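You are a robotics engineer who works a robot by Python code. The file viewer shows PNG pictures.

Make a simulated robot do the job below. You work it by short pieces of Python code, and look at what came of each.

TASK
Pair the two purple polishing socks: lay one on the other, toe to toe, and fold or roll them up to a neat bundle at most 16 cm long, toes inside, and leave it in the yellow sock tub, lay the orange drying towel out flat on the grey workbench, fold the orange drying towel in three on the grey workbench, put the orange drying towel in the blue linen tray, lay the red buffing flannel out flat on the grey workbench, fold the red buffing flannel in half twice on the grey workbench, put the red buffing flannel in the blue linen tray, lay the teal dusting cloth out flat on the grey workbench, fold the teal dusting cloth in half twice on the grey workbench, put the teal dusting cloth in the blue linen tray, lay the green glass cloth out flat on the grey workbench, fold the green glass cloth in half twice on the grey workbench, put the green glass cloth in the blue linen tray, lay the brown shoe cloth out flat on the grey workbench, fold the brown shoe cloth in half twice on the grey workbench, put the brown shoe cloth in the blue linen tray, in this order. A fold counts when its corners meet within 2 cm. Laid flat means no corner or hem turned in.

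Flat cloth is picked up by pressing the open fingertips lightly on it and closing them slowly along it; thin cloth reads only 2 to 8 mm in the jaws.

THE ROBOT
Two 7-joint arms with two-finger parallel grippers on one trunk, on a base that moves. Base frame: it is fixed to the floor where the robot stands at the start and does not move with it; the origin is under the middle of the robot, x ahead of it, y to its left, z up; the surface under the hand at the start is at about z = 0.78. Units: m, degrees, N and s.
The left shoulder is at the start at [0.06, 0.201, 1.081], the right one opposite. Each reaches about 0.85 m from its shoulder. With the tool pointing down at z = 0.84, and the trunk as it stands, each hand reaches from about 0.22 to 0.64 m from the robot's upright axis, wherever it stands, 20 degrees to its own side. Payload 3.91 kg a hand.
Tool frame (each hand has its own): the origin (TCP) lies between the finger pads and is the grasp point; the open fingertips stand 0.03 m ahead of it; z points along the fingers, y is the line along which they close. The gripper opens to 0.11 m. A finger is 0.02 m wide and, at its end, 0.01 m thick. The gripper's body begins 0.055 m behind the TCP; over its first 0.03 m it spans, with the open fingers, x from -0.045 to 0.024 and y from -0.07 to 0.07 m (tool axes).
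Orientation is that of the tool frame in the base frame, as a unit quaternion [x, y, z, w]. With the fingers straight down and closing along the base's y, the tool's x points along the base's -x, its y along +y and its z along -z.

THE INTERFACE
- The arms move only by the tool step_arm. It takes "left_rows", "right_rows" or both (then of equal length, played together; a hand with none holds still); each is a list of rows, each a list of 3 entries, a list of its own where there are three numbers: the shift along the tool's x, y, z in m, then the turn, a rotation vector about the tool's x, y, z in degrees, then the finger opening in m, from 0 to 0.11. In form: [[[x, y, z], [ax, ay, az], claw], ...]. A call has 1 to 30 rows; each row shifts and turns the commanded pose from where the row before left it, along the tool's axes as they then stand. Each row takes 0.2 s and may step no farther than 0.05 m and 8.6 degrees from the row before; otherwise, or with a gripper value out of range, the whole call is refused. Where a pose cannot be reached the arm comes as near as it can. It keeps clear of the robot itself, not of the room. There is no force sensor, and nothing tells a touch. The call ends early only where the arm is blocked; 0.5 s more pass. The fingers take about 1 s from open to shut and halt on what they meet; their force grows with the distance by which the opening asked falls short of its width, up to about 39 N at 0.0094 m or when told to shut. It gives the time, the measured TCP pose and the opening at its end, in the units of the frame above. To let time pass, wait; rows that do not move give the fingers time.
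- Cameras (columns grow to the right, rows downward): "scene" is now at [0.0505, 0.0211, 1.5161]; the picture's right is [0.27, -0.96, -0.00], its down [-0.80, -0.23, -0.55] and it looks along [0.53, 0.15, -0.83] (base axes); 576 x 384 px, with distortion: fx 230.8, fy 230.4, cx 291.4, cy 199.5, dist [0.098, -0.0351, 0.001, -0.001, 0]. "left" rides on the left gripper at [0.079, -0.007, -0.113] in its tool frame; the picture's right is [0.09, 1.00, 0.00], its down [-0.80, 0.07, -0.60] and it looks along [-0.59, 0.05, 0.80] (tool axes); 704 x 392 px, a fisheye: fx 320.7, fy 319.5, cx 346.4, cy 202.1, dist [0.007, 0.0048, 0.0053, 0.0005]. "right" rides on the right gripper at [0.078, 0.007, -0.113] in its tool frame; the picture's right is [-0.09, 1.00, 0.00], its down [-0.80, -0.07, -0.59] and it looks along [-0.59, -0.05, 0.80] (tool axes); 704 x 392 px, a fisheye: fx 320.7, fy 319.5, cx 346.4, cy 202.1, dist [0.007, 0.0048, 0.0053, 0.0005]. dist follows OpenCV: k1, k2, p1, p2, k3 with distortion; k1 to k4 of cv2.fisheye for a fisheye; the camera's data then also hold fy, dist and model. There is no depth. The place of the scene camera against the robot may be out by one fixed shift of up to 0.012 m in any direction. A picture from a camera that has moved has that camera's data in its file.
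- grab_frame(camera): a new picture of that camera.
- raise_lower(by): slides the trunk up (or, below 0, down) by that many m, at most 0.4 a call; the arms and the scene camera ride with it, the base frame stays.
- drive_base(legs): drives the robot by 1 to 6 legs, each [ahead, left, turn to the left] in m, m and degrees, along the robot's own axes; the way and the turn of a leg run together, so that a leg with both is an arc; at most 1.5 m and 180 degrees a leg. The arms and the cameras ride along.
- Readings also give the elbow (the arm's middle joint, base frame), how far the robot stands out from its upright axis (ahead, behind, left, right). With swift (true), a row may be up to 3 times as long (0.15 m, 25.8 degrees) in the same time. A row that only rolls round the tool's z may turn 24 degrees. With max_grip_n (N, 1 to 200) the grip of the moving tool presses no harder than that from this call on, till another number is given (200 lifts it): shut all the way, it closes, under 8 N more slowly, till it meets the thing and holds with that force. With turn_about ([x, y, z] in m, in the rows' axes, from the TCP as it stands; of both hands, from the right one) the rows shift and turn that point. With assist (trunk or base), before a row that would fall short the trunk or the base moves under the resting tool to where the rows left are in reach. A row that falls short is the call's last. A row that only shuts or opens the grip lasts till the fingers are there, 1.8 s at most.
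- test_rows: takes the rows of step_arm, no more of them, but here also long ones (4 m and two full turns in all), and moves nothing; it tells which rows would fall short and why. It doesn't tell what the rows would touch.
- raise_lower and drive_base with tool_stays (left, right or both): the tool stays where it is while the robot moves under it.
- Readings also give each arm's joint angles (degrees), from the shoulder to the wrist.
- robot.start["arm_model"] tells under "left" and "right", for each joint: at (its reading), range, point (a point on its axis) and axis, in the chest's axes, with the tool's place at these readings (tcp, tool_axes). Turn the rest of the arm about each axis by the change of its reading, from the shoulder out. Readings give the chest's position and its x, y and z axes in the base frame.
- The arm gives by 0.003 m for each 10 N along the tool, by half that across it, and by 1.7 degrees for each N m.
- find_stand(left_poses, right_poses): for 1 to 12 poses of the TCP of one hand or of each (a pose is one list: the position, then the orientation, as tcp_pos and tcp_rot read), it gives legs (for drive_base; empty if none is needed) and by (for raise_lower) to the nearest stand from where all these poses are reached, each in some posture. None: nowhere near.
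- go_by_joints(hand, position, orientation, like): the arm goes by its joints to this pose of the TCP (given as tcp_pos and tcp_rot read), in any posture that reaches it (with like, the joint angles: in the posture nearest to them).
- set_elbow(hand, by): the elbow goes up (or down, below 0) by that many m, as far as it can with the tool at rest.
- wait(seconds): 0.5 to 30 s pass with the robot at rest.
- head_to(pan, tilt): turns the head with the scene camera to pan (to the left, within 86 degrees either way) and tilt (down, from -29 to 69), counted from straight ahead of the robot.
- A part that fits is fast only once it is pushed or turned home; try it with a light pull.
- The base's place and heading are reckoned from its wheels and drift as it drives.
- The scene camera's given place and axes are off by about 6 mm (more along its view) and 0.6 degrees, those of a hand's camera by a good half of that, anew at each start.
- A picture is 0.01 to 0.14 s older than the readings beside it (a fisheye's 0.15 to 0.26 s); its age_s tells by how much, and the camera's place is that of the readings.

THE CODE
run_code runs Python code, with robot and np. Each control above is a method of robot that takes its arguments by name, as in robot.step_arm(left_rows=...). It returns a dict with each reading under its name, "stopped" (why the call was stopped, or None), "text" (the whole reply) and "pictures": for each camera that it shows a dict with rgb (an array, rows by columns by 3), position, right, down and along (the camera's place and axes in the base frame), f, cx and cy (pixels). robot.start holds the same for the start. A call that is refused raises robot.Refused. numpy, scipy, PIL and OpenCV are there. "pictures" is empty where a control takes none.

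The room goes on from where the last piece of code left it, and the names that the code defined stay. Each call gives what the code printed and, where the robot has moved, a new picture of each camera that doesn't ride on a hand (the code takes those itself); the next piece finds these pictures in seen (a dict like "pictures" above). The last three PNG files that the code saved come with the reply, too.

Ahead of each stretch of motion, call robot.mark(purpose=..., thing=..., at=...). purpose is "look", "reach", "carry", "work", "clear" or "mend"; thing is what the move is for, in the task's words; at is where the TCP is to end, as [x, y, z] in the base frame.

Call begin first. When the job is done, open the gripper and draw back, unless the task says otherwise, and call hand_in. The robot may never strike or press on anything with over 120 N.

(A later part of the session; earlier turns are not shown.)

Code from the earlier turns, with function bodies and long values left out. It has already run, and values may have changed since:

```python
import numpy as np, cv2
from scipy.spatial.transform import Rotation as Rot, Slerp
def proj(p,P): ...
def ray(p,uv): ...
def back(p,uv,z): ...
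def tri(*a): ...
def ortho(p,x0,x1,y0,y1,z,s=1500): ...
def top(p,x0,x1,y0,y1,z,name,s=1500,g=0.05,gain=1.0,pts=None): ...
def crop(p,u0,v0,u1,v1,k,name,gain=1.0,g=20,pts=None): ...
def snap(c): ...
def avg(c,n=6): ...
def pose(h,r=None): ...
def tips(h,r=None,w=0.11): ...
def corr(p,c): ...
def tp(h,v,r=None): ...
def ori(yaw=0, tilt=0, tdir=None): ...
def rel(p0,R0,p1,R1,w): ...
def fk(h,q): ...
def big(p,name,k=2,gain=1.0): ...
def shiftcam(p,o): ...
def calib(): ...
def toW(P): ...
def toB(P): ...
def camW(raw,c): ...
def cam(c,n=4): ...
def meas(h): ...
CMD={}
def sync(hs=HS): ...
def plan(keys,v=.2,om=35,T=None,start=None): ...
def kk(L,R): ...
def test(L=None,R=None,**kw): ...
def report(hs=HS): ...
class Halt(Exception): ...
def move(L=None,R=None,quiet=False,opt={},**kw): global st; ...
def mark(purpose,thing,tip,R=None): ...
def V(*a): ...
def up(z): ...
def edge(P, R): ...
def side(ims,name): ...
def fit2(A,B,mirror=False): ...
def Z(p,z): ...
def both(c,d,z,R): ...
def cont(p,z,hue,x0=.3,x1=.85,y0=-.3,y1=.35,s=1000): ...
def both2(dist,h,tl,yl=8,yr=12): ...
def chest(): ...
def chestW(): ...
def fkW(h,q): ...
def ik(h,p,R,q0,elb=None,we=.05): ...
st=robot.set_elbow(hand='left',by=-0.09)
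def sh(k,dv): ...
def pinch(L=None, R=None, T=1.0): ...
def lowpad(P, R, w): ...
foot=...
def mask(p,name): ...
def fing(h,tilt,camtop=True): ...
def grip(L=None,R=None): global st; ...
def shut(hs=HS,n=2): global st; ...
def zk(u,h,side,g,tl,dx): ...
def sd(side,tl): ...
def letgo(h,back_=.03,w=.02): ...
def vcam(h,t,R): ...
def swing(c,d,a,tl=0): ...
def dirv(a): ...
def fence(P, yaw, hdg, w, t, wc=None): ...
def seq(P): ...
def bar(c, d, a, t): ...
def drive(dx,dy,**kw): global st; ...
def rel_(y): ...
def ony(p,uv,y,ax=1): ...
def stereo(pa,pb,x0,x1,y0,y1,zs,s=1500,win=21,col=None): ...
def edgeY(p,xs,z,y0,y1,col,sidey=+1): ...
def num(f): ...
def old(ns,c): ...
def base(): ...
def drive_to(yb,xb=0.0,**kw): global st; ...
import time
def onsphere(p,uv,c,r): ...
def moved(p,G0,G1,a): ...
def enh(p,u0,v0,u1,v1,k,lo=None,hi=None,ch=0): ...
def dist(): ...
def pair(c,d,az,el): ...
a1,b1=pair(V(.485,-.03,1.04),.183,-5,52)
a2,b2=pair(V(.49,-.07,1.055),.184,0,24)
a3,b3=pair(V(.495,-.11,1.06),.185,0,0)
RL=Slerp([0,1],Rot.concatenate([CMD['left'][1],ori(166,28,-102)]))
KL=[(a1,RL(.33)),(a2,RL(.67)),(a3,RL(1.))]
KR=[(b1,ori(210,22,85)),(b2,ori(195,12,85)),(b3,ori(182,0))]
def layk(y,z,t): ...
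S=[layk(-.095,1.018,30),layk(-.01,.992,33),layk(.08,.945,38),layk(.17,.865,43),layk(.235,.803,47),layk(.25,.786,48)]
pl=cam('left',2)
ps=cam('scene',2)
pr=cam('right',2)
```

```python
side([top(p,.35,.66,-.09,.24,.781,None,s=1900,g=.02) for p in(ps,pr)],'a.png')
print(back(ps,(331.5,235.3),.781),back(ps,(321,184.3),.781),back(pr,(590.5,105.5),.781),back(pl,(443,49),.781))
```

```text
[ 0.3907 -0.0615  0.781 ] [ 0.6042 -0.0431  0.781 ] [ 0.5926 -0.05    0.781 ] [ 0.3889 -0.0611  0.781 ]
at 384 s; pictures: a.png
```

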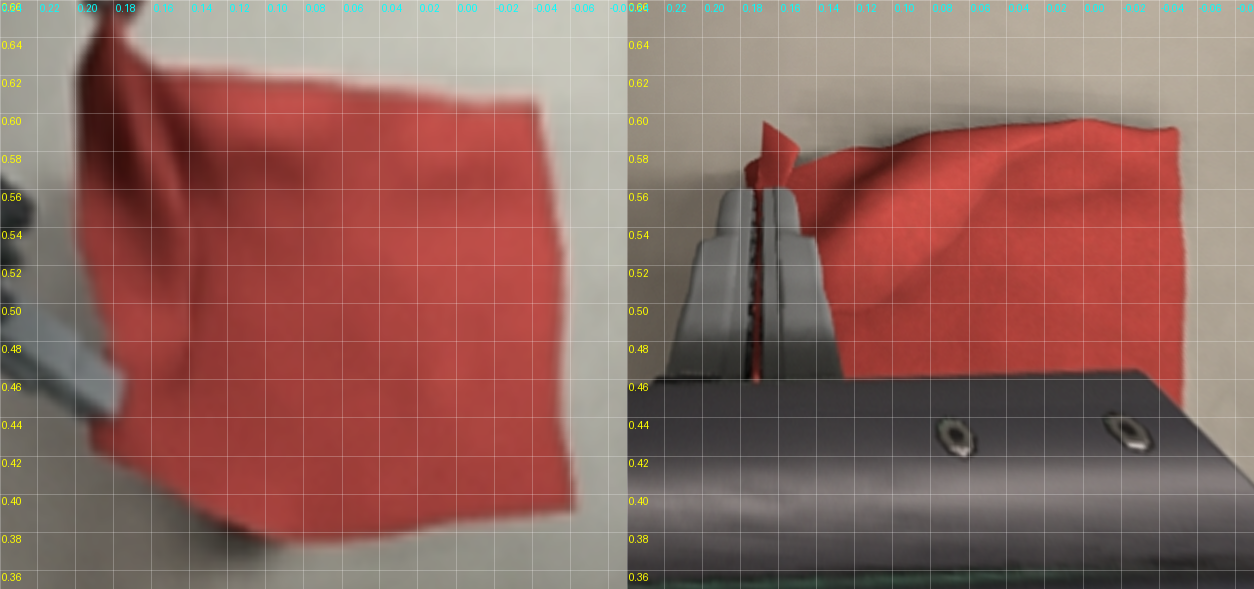

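```python
src=open('lib3.py').read() if 'def plan' in open('lib3.py').read() else open('lib2.py').read()
i=src.index('def plan'); j=src.index('def kk')
exec(src[i:j].replace('start=None):','start=None,lim=8.5):').replace('>8.5:','>lim:'))
def fast(L=None,R=None,om=75,**kw):
    if test(L,R,om=om,lim=24,**kw): move(L,R,om=om,lim=24,opt={'swift':True},**kw); return True
    return False
KL=[(V(.398,.197,.815),ori(166,46,-102)),(V(.398,.205,.7895),ori(166,48,-102))]
KR=[(V(.595,.195,.81),ori(182,0)),(V(.596,.203,.779),ori(182,0))]
move(KL,KR,v=.1)
c=CMD['right'][0]
KL=letgo('left',.034); KR=[(c+V(0,.004,0),None,.010),(c+V(0,.014,0),None,.030)]
mark('clear','red buffing flannel',KL[-1][0],CMD['left'][1])
move(KL,KR,T=[.3,.7])
pl=cam('left',2); ps=cam('scene',2); pr=cam('right',2); big(pl,'a.png',gain=1.2); big(pr,'b.png',gain=1.2); top(ps,.35,.66,-.09,.28,.781,'c.png',s=2400,g=.02)
```

```text
t 386.7 rows 6
left tip [0.4008 0.2046 0.7904] err mm [ 2.8 -0.4  0.9] deg 0.4 w 0.0019 q [-19.3, 73.1, -54.1, 103.6, 77.5, 80.5, 93.4] elb [0.37 0.22 1.21]
right tip [0.5963 0.203  0.782 ] err mm [ 0.3 -0.   3. ] deg 0.4 w 0.002 q [-13.5, 96.9, 56.4, 34.8, -79.6, 80.1, -132.5] elb [ 0.39 -0.04  1.07]
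t 389.5 rows 7
left tip [0.4068 0.2319 0.8029] err mm [ 3.1 -1.1 -0.6] deg 0.4 w 0.0216 q [-17.0, 71.5, -56.7, 101.8, 74.0, 83.5, 93.9] elb [0.37 0.23 1.21]
right tip [0.5948 0.2162 0.7819] err mm [-1.2 -0.8  2.9] deg 0.3 w 0.0298 q [-16.0, 98.0, 56.4, 31.2, -79.0, 80.4, -133.3] elb [ 0.39 -0.02  1.07]
at 389 s; pictures: scene, a.png, b.png, c.png
```

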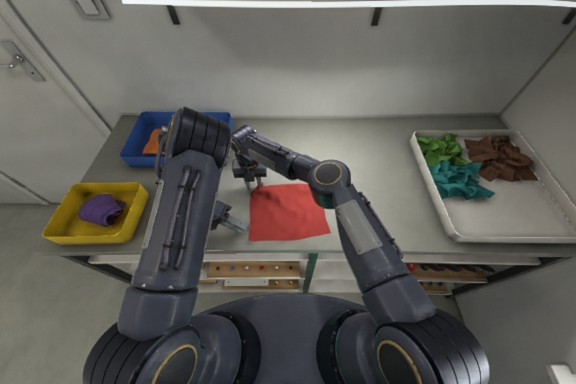

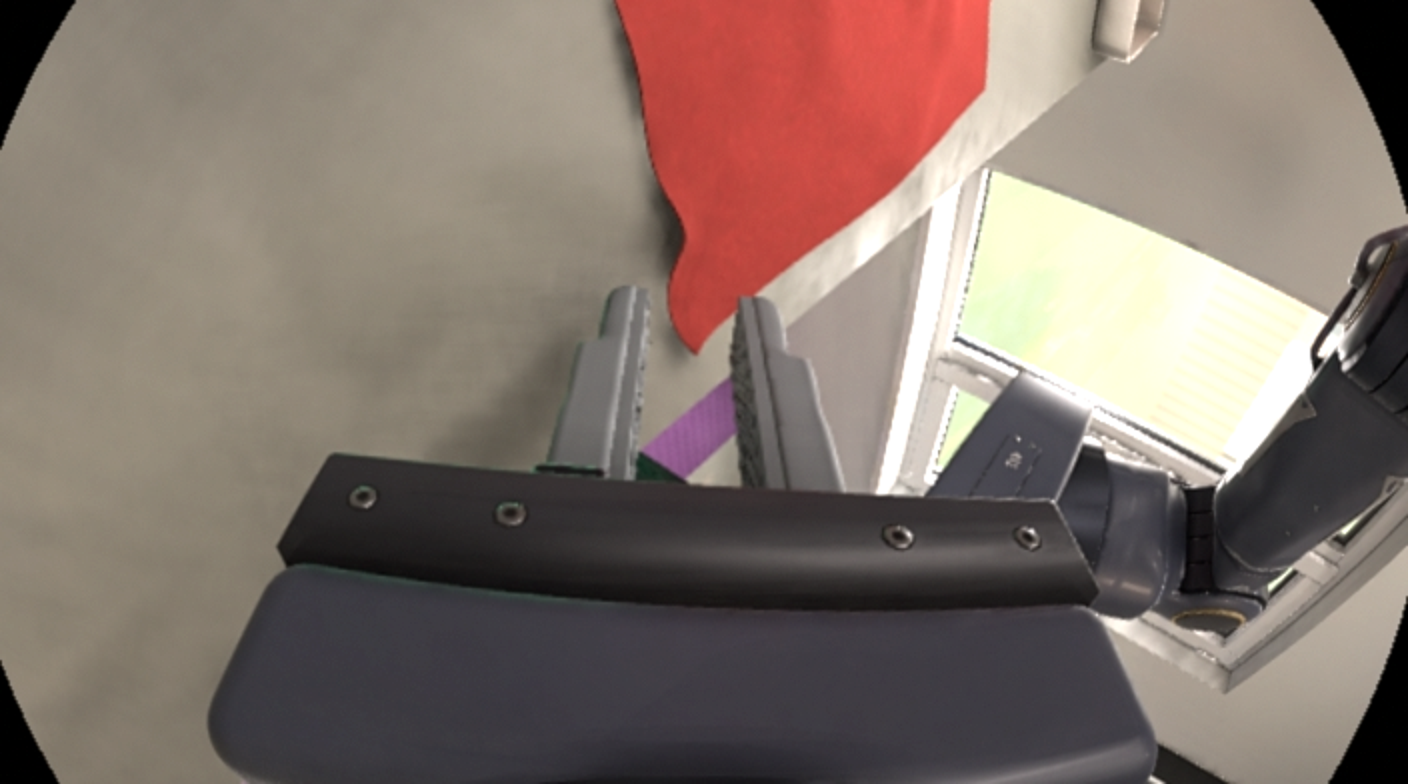

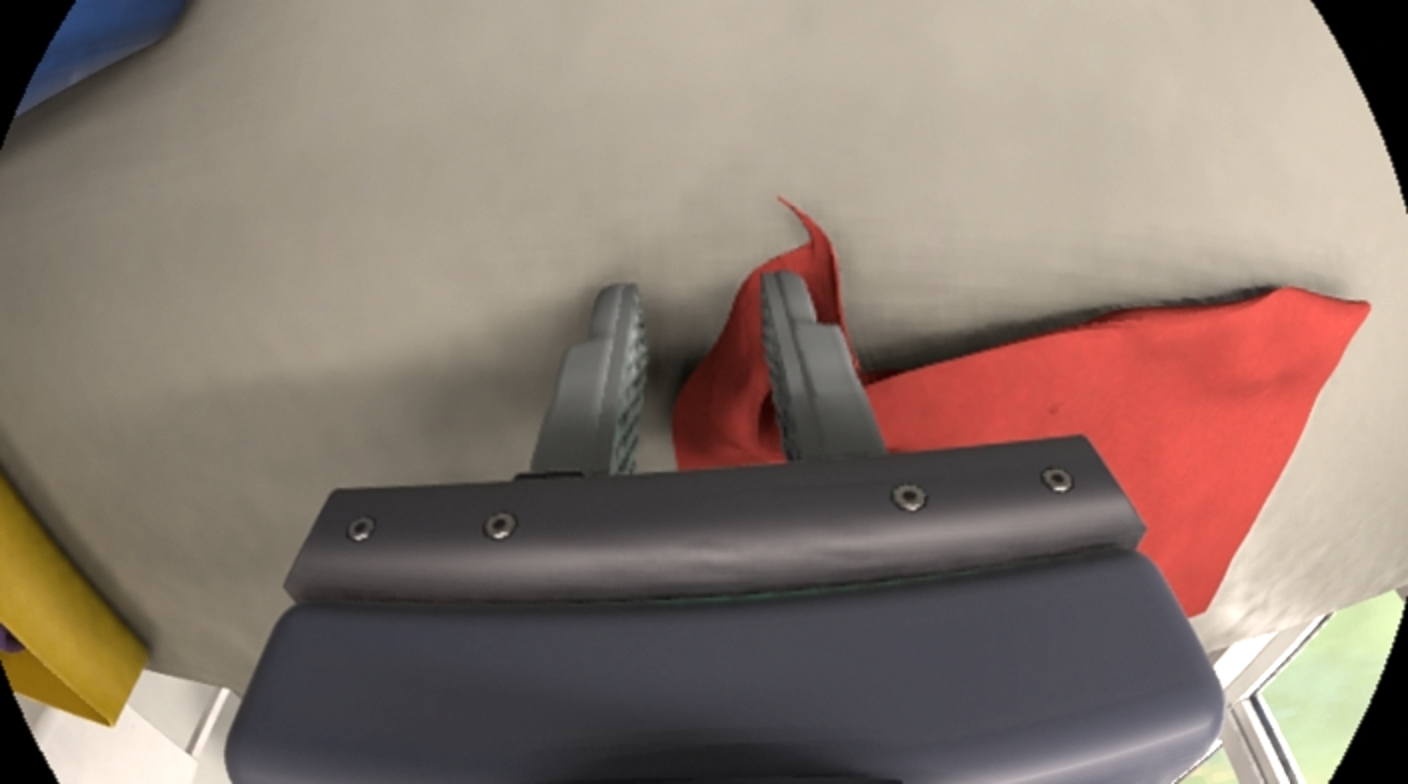

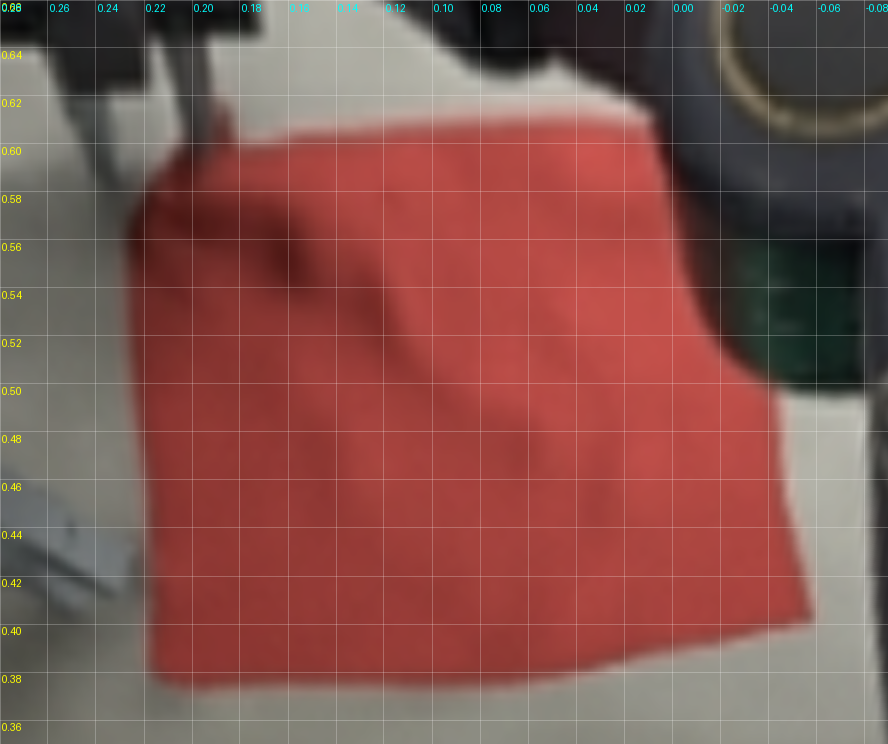

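```python
pr=cam('right',6); ps=cam('scene',8)
crop(pr,320,80,500,240,6,'a.png',g=10,gain=1.2); top(pr,.53,.65,.12,.25,.782,'b.png',s=7000,g=.01,gain=1.2); crop(ps,240,170,290,215,18,'c.png',g=5,gain=1.3)
print(tri((pr,(389.5,98.5)),(ps,(261.5,181.5))))
```

```text
(array([0.6216, 0.1917, 0.7771]), [0.0034, 0.0034])
at 389 s; pictures: a.png, b.png, c.png
```

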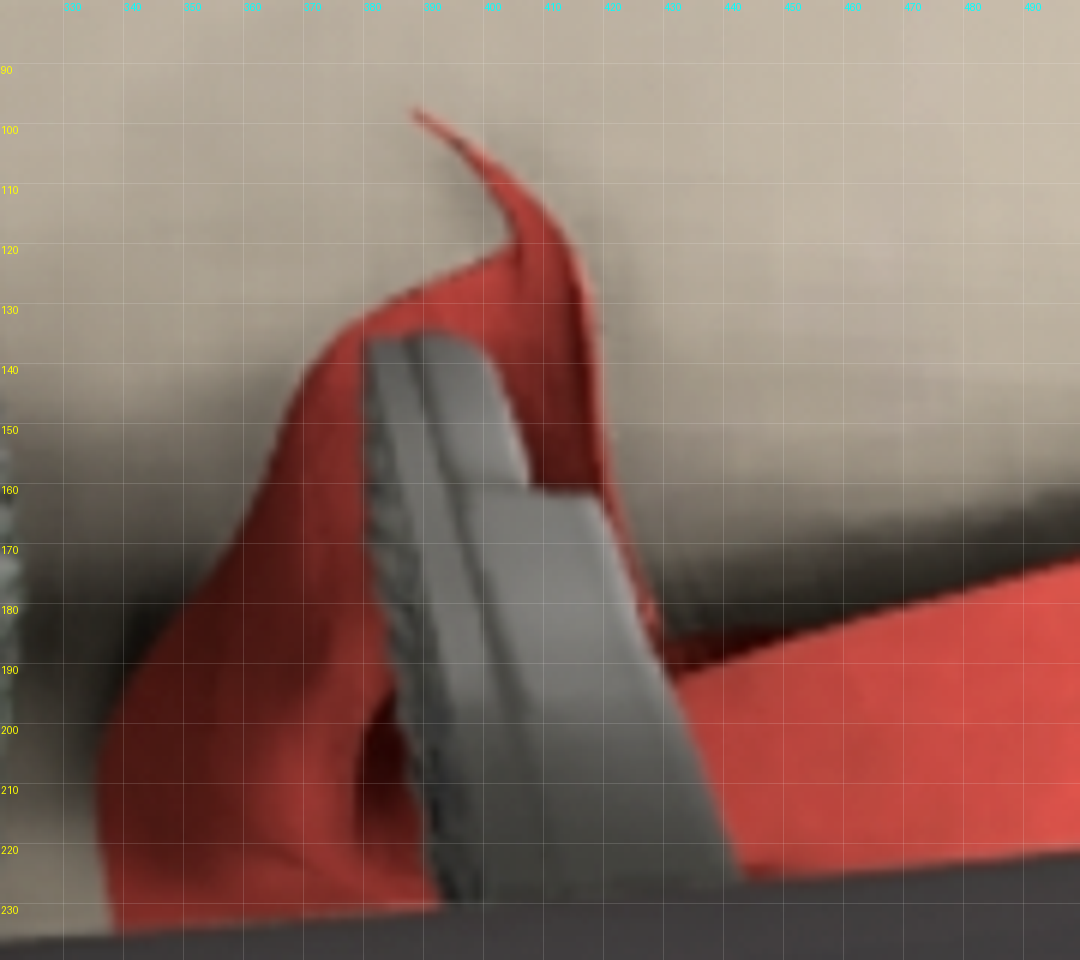

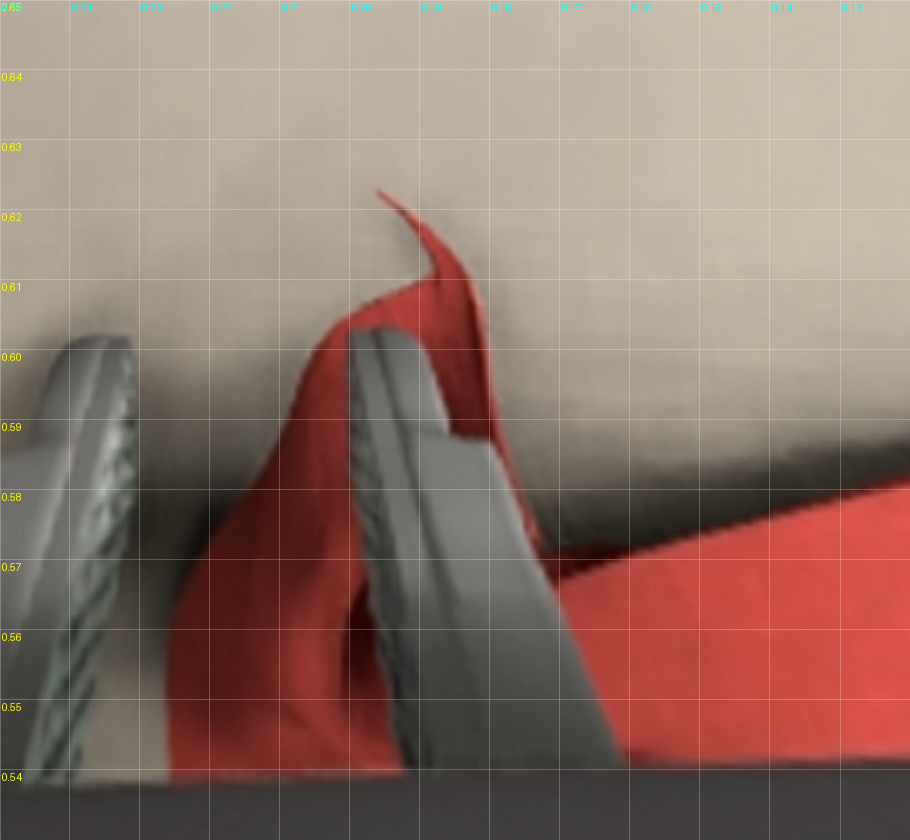

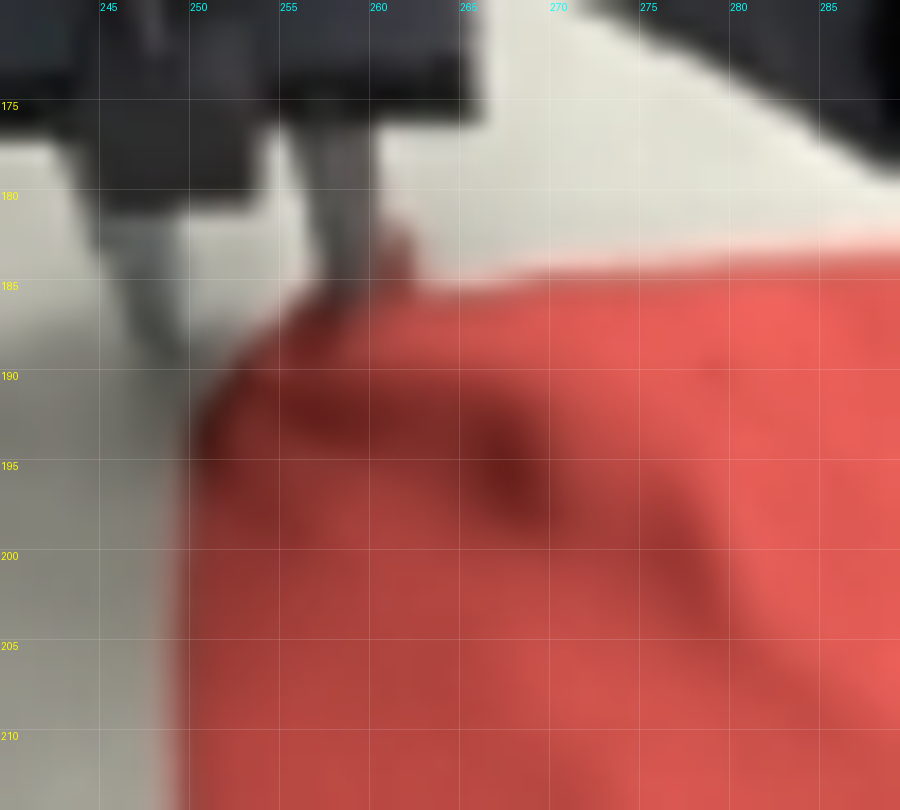

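```python
f0=CMD['right'][0]-dirv(182+90)*-.02  # inner finger
f0=V(.596,.197,.779)
def byf(f,yaw,w): return (f+dirv(yaw-90)*(w/2+.005),ori(yaw,0),w)
print(byf(f0,182,.03)[0],CMD['right'][0])
KR=[byf(f0+V(-.004,.022,0),200,.03),byf(f0+V(-.004,.022,.012),200,.03),(V(.585,.215,.835),ori(180,0),.03)]
KL=[(V(.40,.25,.825),ori(150,38,-110),.026),(V(.395,.245,.84),ori(135,28,-110),.028),(V(.39,.235,.85),ori(112,18,-110),.03)]
mark('work','red buffing flannel',KR[0][0],KR[0][1])
if test(KL,KR): move(KL,KR,T=[.8,.3,.5])
pl=cam('left',3); ps=cam('scene',4); pr=cam('right',4); big(pr,'b.png',gain=1.2); top(ps,.35,.66,-.09,.28,.781,'c.png',s=2400,g=.02); top(pr,.53,.65,.12,.27,.782,'a.png',s=7000,g=.01,gain=1.2)
```

```text
[0.5953 0.217  0.779 ] [0.596 0.217 0.779]
test 10 every row is in reach
t 393.0 rows 12
left tip [0.3901 0.2335 0.8504] err mm [ 0.1 -1.5  0.4] deg 0.5 w 0.0346 q [-44.9, 61.7, -67.2, 115.3, 63.1, 60.1, 57.9] elb [0.28 0.14 1.3 ]
right tip [0.5844 0.2143 0.8382] err mm [-0.6 -0.7  3.2] deg 0.3 w 0.0298 q [-14.9, 91.6, 58.2, 38.7, -78.1, 84.7, -127.5] elb [ 0.39 -0.04  1.1 ]
at 393 s; pictures: scene, b.png, c.png, a.png
```

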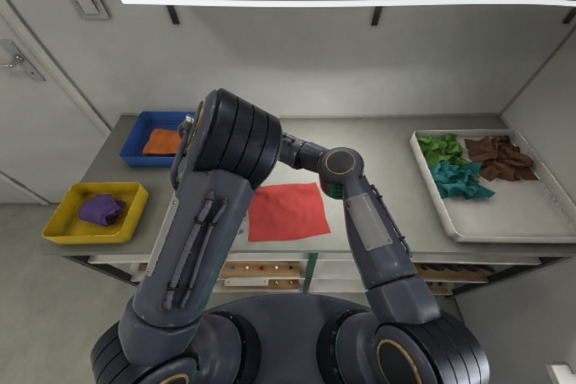

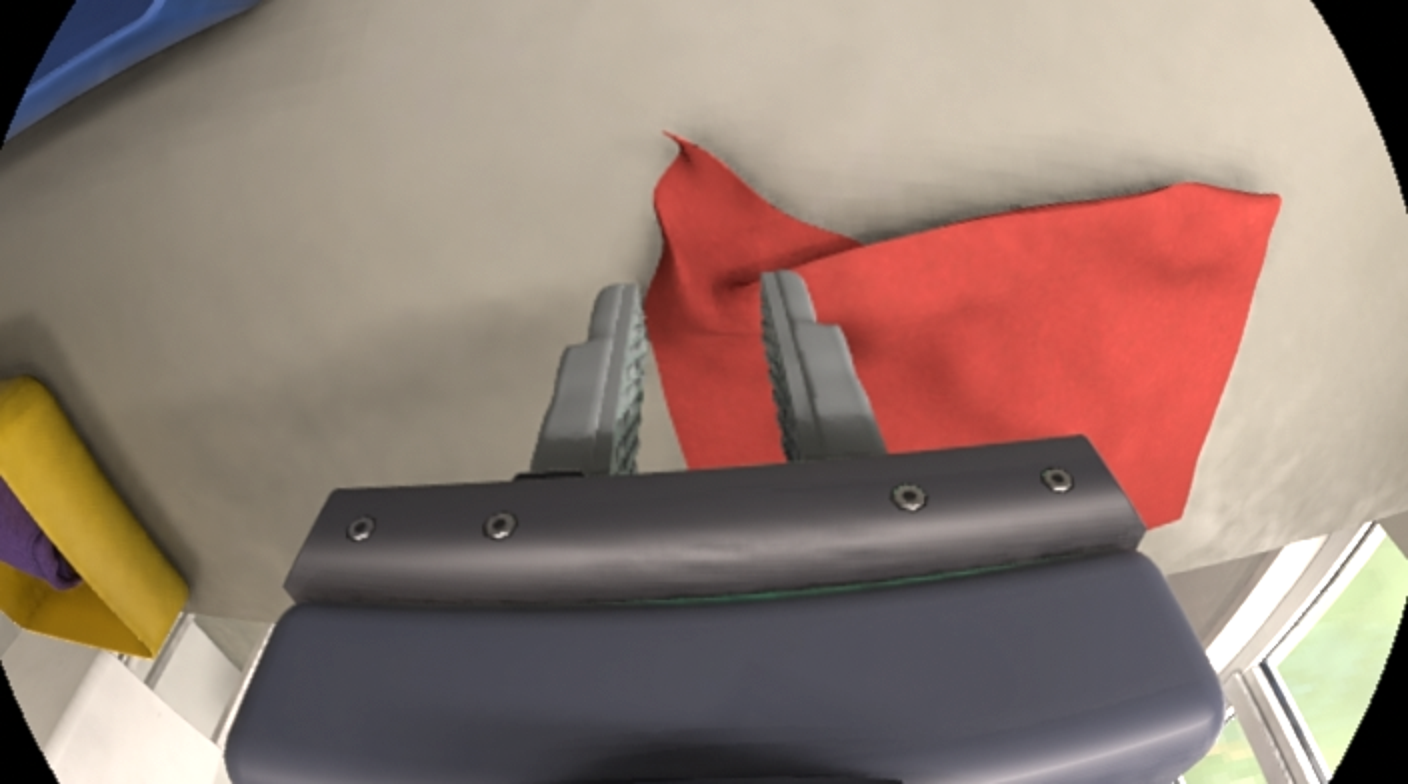

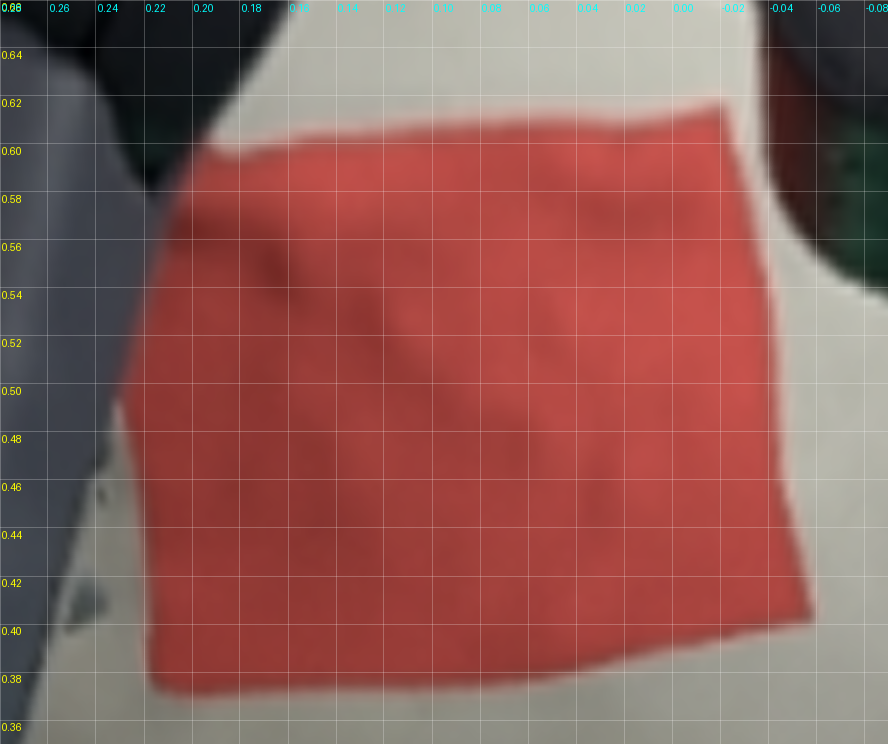

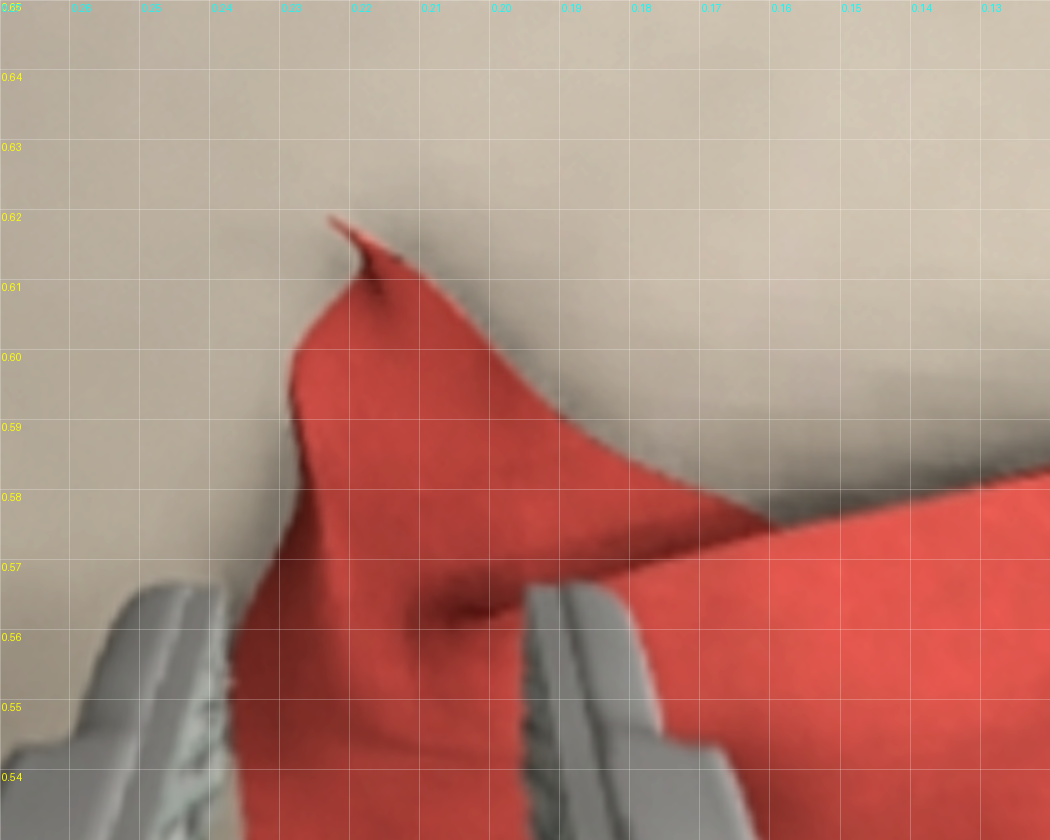

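```python
KL=[(V(.39,.225,.855),ori(35,6,-110),.032),(V(.388,.205,.832),ori(-45,0),.033)]
KR=[(V(.51,.07,.86),ori(118,0),.032),(V(.412,-.042,.832),ori(53,0),.033)]
mark('mend','red buffing flannel',KR[-1][0],KR[-1][1])
fast(KL,KR,om=70)
pl=cam('left',3); ps=cam('scene',3); pr=cam('right',3)
side([top(pl,.35,.46,.14,.25,.782,None,s=6000,g=.01,gain=1.1),top(pr,.37,.48,-.09,.02,.782,None,s=6000,g=.01,gain=1.1)],'a.png'); top(ps,.35,.66,-.09,.28,.781,'c.png',s=2400,g=.02)
```

```text
test 13 every row is in reach
t 396.8 rows 13
left tip [0.3907 0.2038 0.832 ] err mm [ 2.7 -1.2  0. ] deg 0.5 w 0.0324 q [-45.1, 50.7, -40.9, 118.7, 25.7, 26.3, -53.8] elb [0.25 0.18 1.35]
right tip [ 0.41   -0.0428  0.8322] err mm [-2.  -0.8  0.2] deg 0.6 w 0.0327 q [29.7, 59.0, 53.2, 115.0, -78.9, 65.2, 19.0] elb [ 0.32 -0.31  1.2 ]
at 397 s; pictures: scene, a.png, c.png
```

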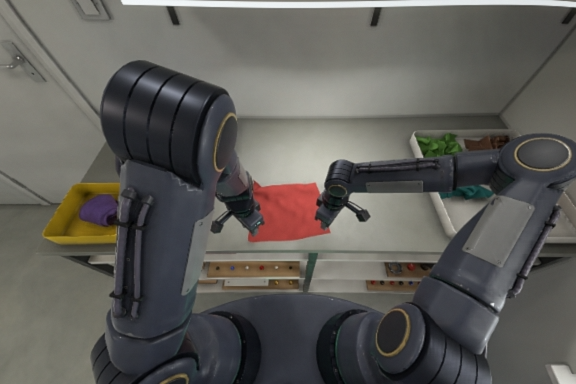

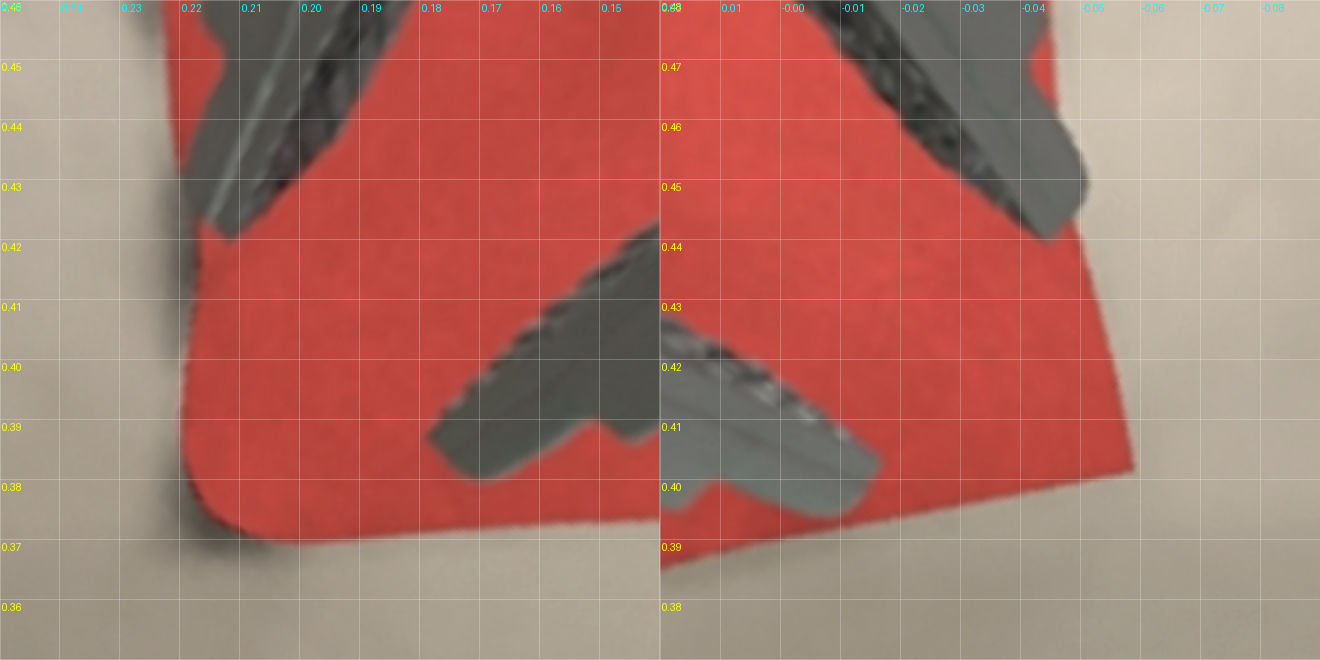

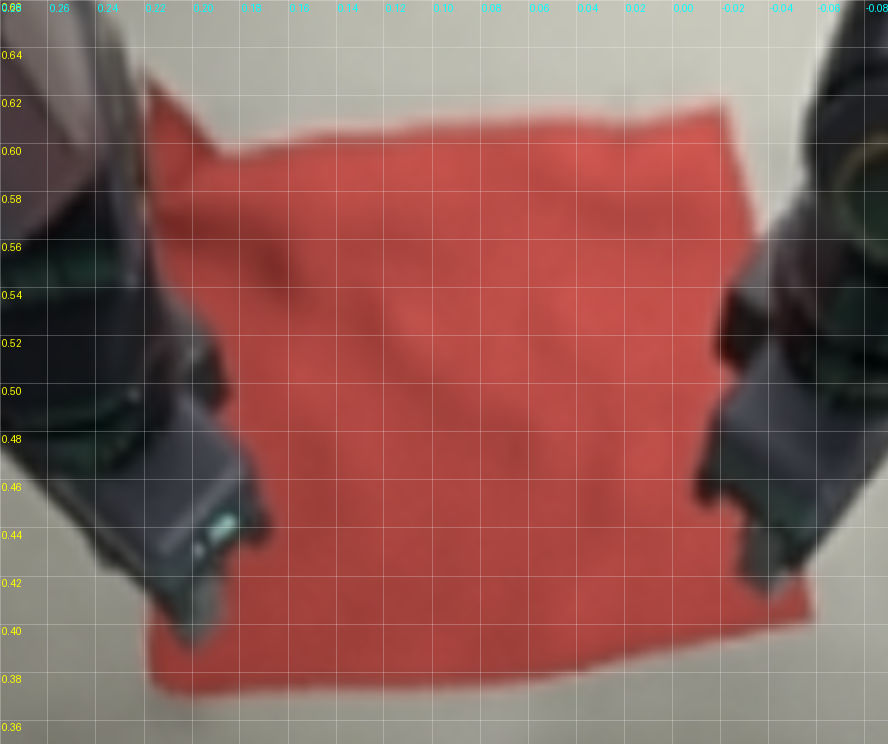

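```python
RL=ori(-45,0); RR=ori(55,0); gL=V(.384,.2045,.7785); gR=V(.416,-.0385,.7795); w=.032
mark('mend','red buffing flannel',gR,RR)
move([(Z(gL,.80),RL,w),(gL,RL,w)],[(Z(gR,.80),RR,w),(gR,RR,w)],v=[.1,.06]); shut(n=3)
d=np.linalg.norm((gL-gR)[:2]); print(d)
pl=cam('left',2); pr=cam('right',2); side([crop(p,250,60,460,240,3,None,g=0) for p in(pl,pr)],'a.png')
```

```text
t 398.7 rows 5
left tip [0.3854 0.2043 0.7811] err mm [ 1.4 -0.2  2.6] deg 0.6 w 0.0317 q [-37.4, 56.9, -33.6, 118.1, 28.7, 17.8, -56.7] elb [0.29 0.19 1.32]
right tip [ 0.4143 -0.0394  0.7812] err mm [-1.7 -0.9  1.7] deg 0.5 w 0.0318 q [29.0, 65.9, 47.8, 112.5, -86.3, 62.3, 19.2] elb [ 0.34 -0.31  1.16]
t 404.9
left tip [0.3862 0.2024 0.7809] err mm [ 2.2 -2.1  2.4] deg 0.6 w 0.0 q [-37.6, 56.9, -33.6, 118.2, 28.8, 17.5, -56.5] elb [0.29 0.19 1.32]
right tip [ 0.4155 -0.0389  0.7818] err mm [-0.5 -0.4  2.3] deg 0.3 w 0.0024 q [28.9, 65.9, 47.8, 112.5, -86.2, 62.2, 19.1] elb [ 0.34 -0.31  1.16]
0.2450979396078229
at 405 s; pictures: scene, a.png
```

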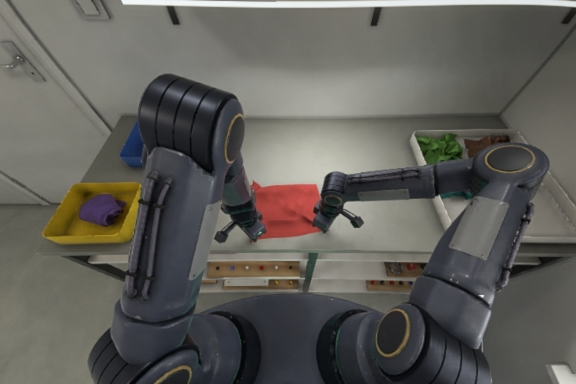

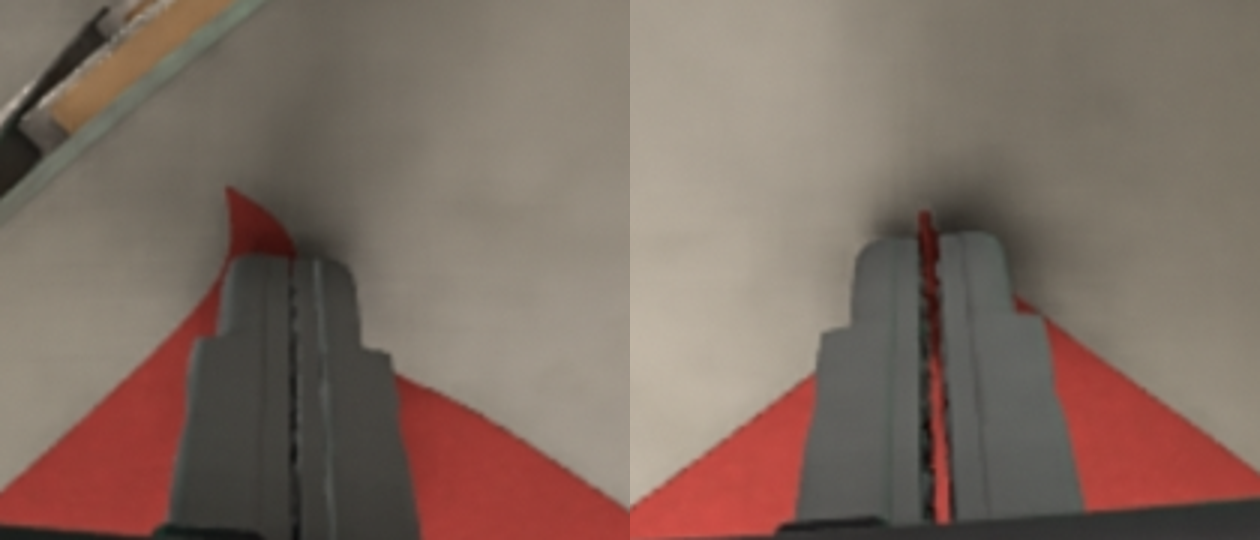

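```python
tp=back(pl,(326,122.5),.781); print(tp, back(pl,(250,226),.781), back(pl,(460,229),.781), back(pl,(382,185),.781))
mark('mend','red buffing flannel',tp+.025*dirv(-45),RL)
c=Z(tp+.026*dirv(-43),.7785)
move([(Z(CMD['left'][0],.790),RL,.004),(Z(c,.80),RL,.033)],T=[.2,.4])
pl=cam('left',3); top(pl,.35,.46,.14,.25,.781,'a.png',s=7000,g=.01,gain=1.1,pts=foot(c,RL,.033)+[tp])
```

```text
[0.363  0.2092 0.781 ] [0.3835 0.1279 0.781 ] [0.4704 0.2287 0.781 ] [0.4106 0.2088 0.781 ]
t 406.3 rows 5
left tip [0.384  0.1911 0.801 ] err mm [ 2.1 -0.4  1. ] deg 0.6 w 0.0332 q [-42.3, 55.2, -35.9, 118.5, 28.1, 21.3, -53.4] elb [0.27 0.17 1.32]
at 406 s; pictures: scene, a.png
```

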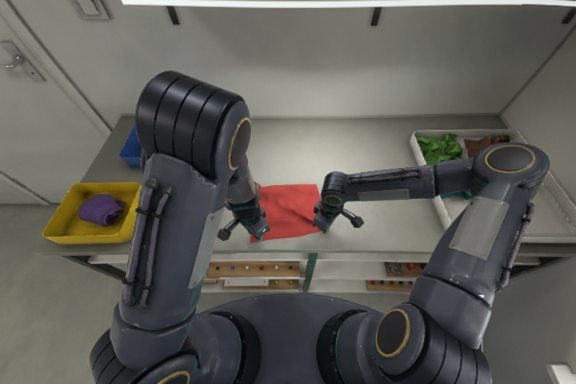

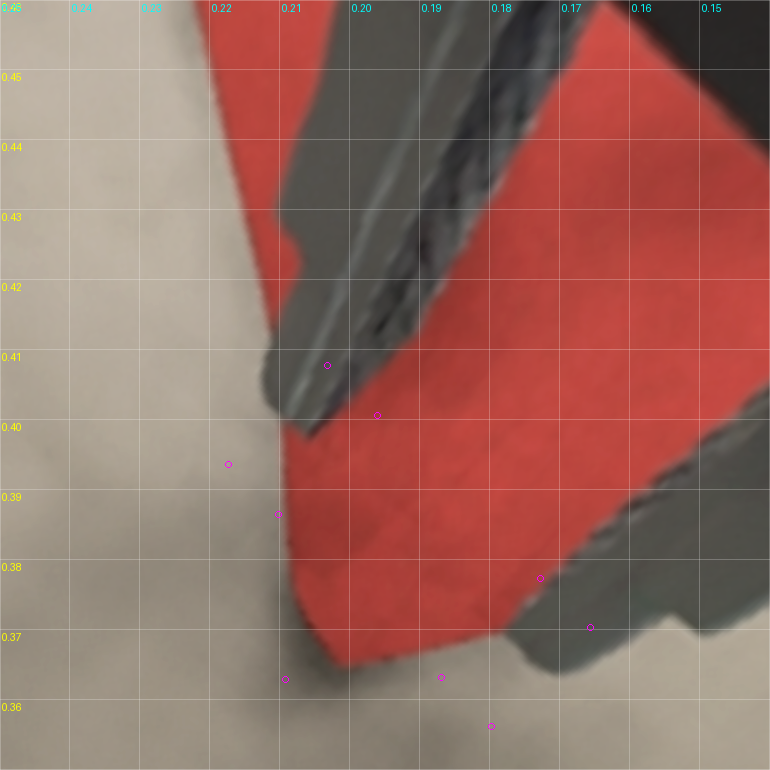

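```python
RL=ori(-38,0); gL=V(.3835,.1915,.7785)
move([(gL,RL,.033)],v=.06)
move([(gL+V(.001,-.013,0),RL,0)],T=[.6])
pl=cam('left',2); crop(pl,250,60,460,240,3,'a.png',g=0); print(dist())
```

```text
t 407.2 rows 3
left tip [0.3851 0.1912 0.7815] err mm [ 1.6 -0.3  3. ] deg 0.4 w 0.0332 q [-40.4, 58.4, -34.5, 117.5, 31.6, 19.0, -49.8] elb [0.28 0.17 1.31]
t 408.5 rows 5
left tip [0.3869 0.1781 0.7811] err mm [ 2.4 -0.4  2.6] deg 0.7 w 0.0 q [-42.4, 59.3, -34.5, 116.6, 32.0, 19.5, -47.8] elb [0.28 0.16 1.31]
0.2199417338157662
at 409 s; pictures: scene, a.png
```

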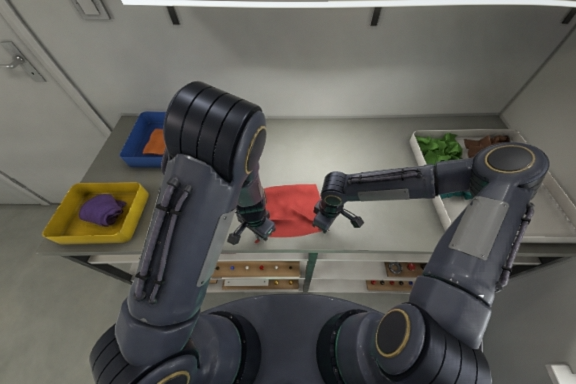

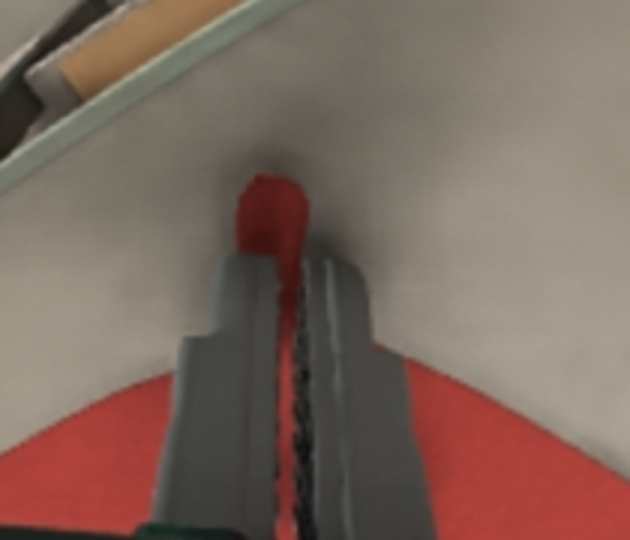

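```python
r=robot.grab_frame(camera='left'); print([ (k,r[k]) for k in r if 'width' in k or 'time' in k])
pl=cam('left',4); pr=cam('right',3); side([crop(p,290,90,410,240,5,None,g=0,gain=1.3) for p in(pl,pr)],'a.png')
```

```text
[]
at 409 s; pictures: a.png
```

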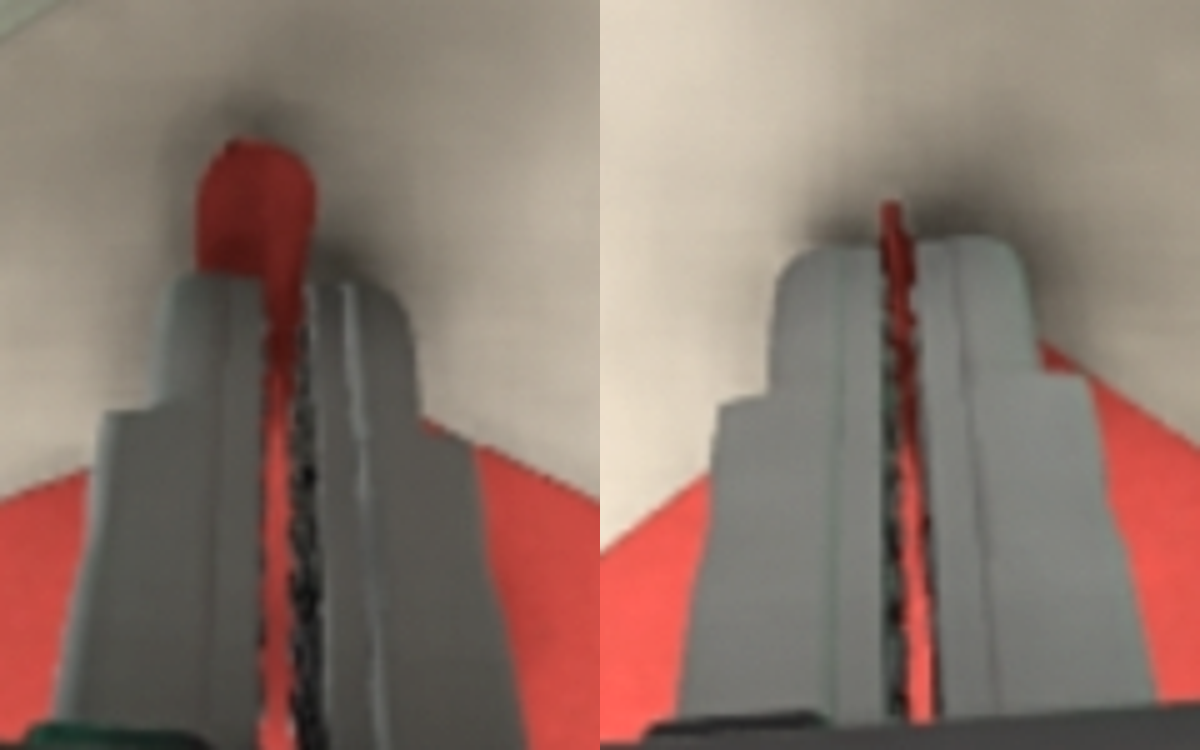

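```python
def sbs(x,z,yc,d,t,az=90,yl=-45,yr=45):
    # side by side, diagonal pleats; az = direction from right hand to left hand
    c=V(x,yc,z); return (c+dirv(az)*d/2,ori(yl+az-90,t)),(c-dirv(az)*d/2,ori(yr+az-90,t))
d=.223
S=[sbs(.41,.84,.071,d,5,96,-42,48),sbs(.50,.98,.075,d,22,92),sbs(.66,1.075,.08,d,38)]
mark('mend','red buffing flannel',S[-1][0][0],S[-1][0][1])
if test([s[0] for s in S],[s[1] for s in S]):
    move([S[0][0]],[S[0][1]],v=.12)
    if min(st['left_width'],st['right_width'])>.0008: move([s[0] for s in S[1:]],[s[1] for s in S[1:]],v=.2)
time.sleep(1); ps=cam('scene',3); pl=cam('left',2); pr=cam('right',2); big(ps,'a.png',gain=1.2); big(pl,'b.png',gain=1.2); big(pr,'c.png',gain=1.2)
```

```text
test 12 every row is in reach
t 409.8 rows 4
left tip [0.4001 0.181  0.8399] err mm [ 1.7 -0.9 -0.1] deg 0.4 w 0.0 q [-47.6, 49.6, -40.8, 119.2, 31.2, 23.9, -47.7] elb [0.24 0.18 1.35]
right tip [ 0.4213 -0.0397  0.8413] err mm [-0.3  0.1  1.3] deg 0.3 w 0.0024 q [33.0, 57.7, 56.0, 115.8, -79.3, 62.2, 16.4] elb [ 0.31 -0.33  1.2 ]
at 410 s; pictures: scene, a.png, b.png, c.png
```

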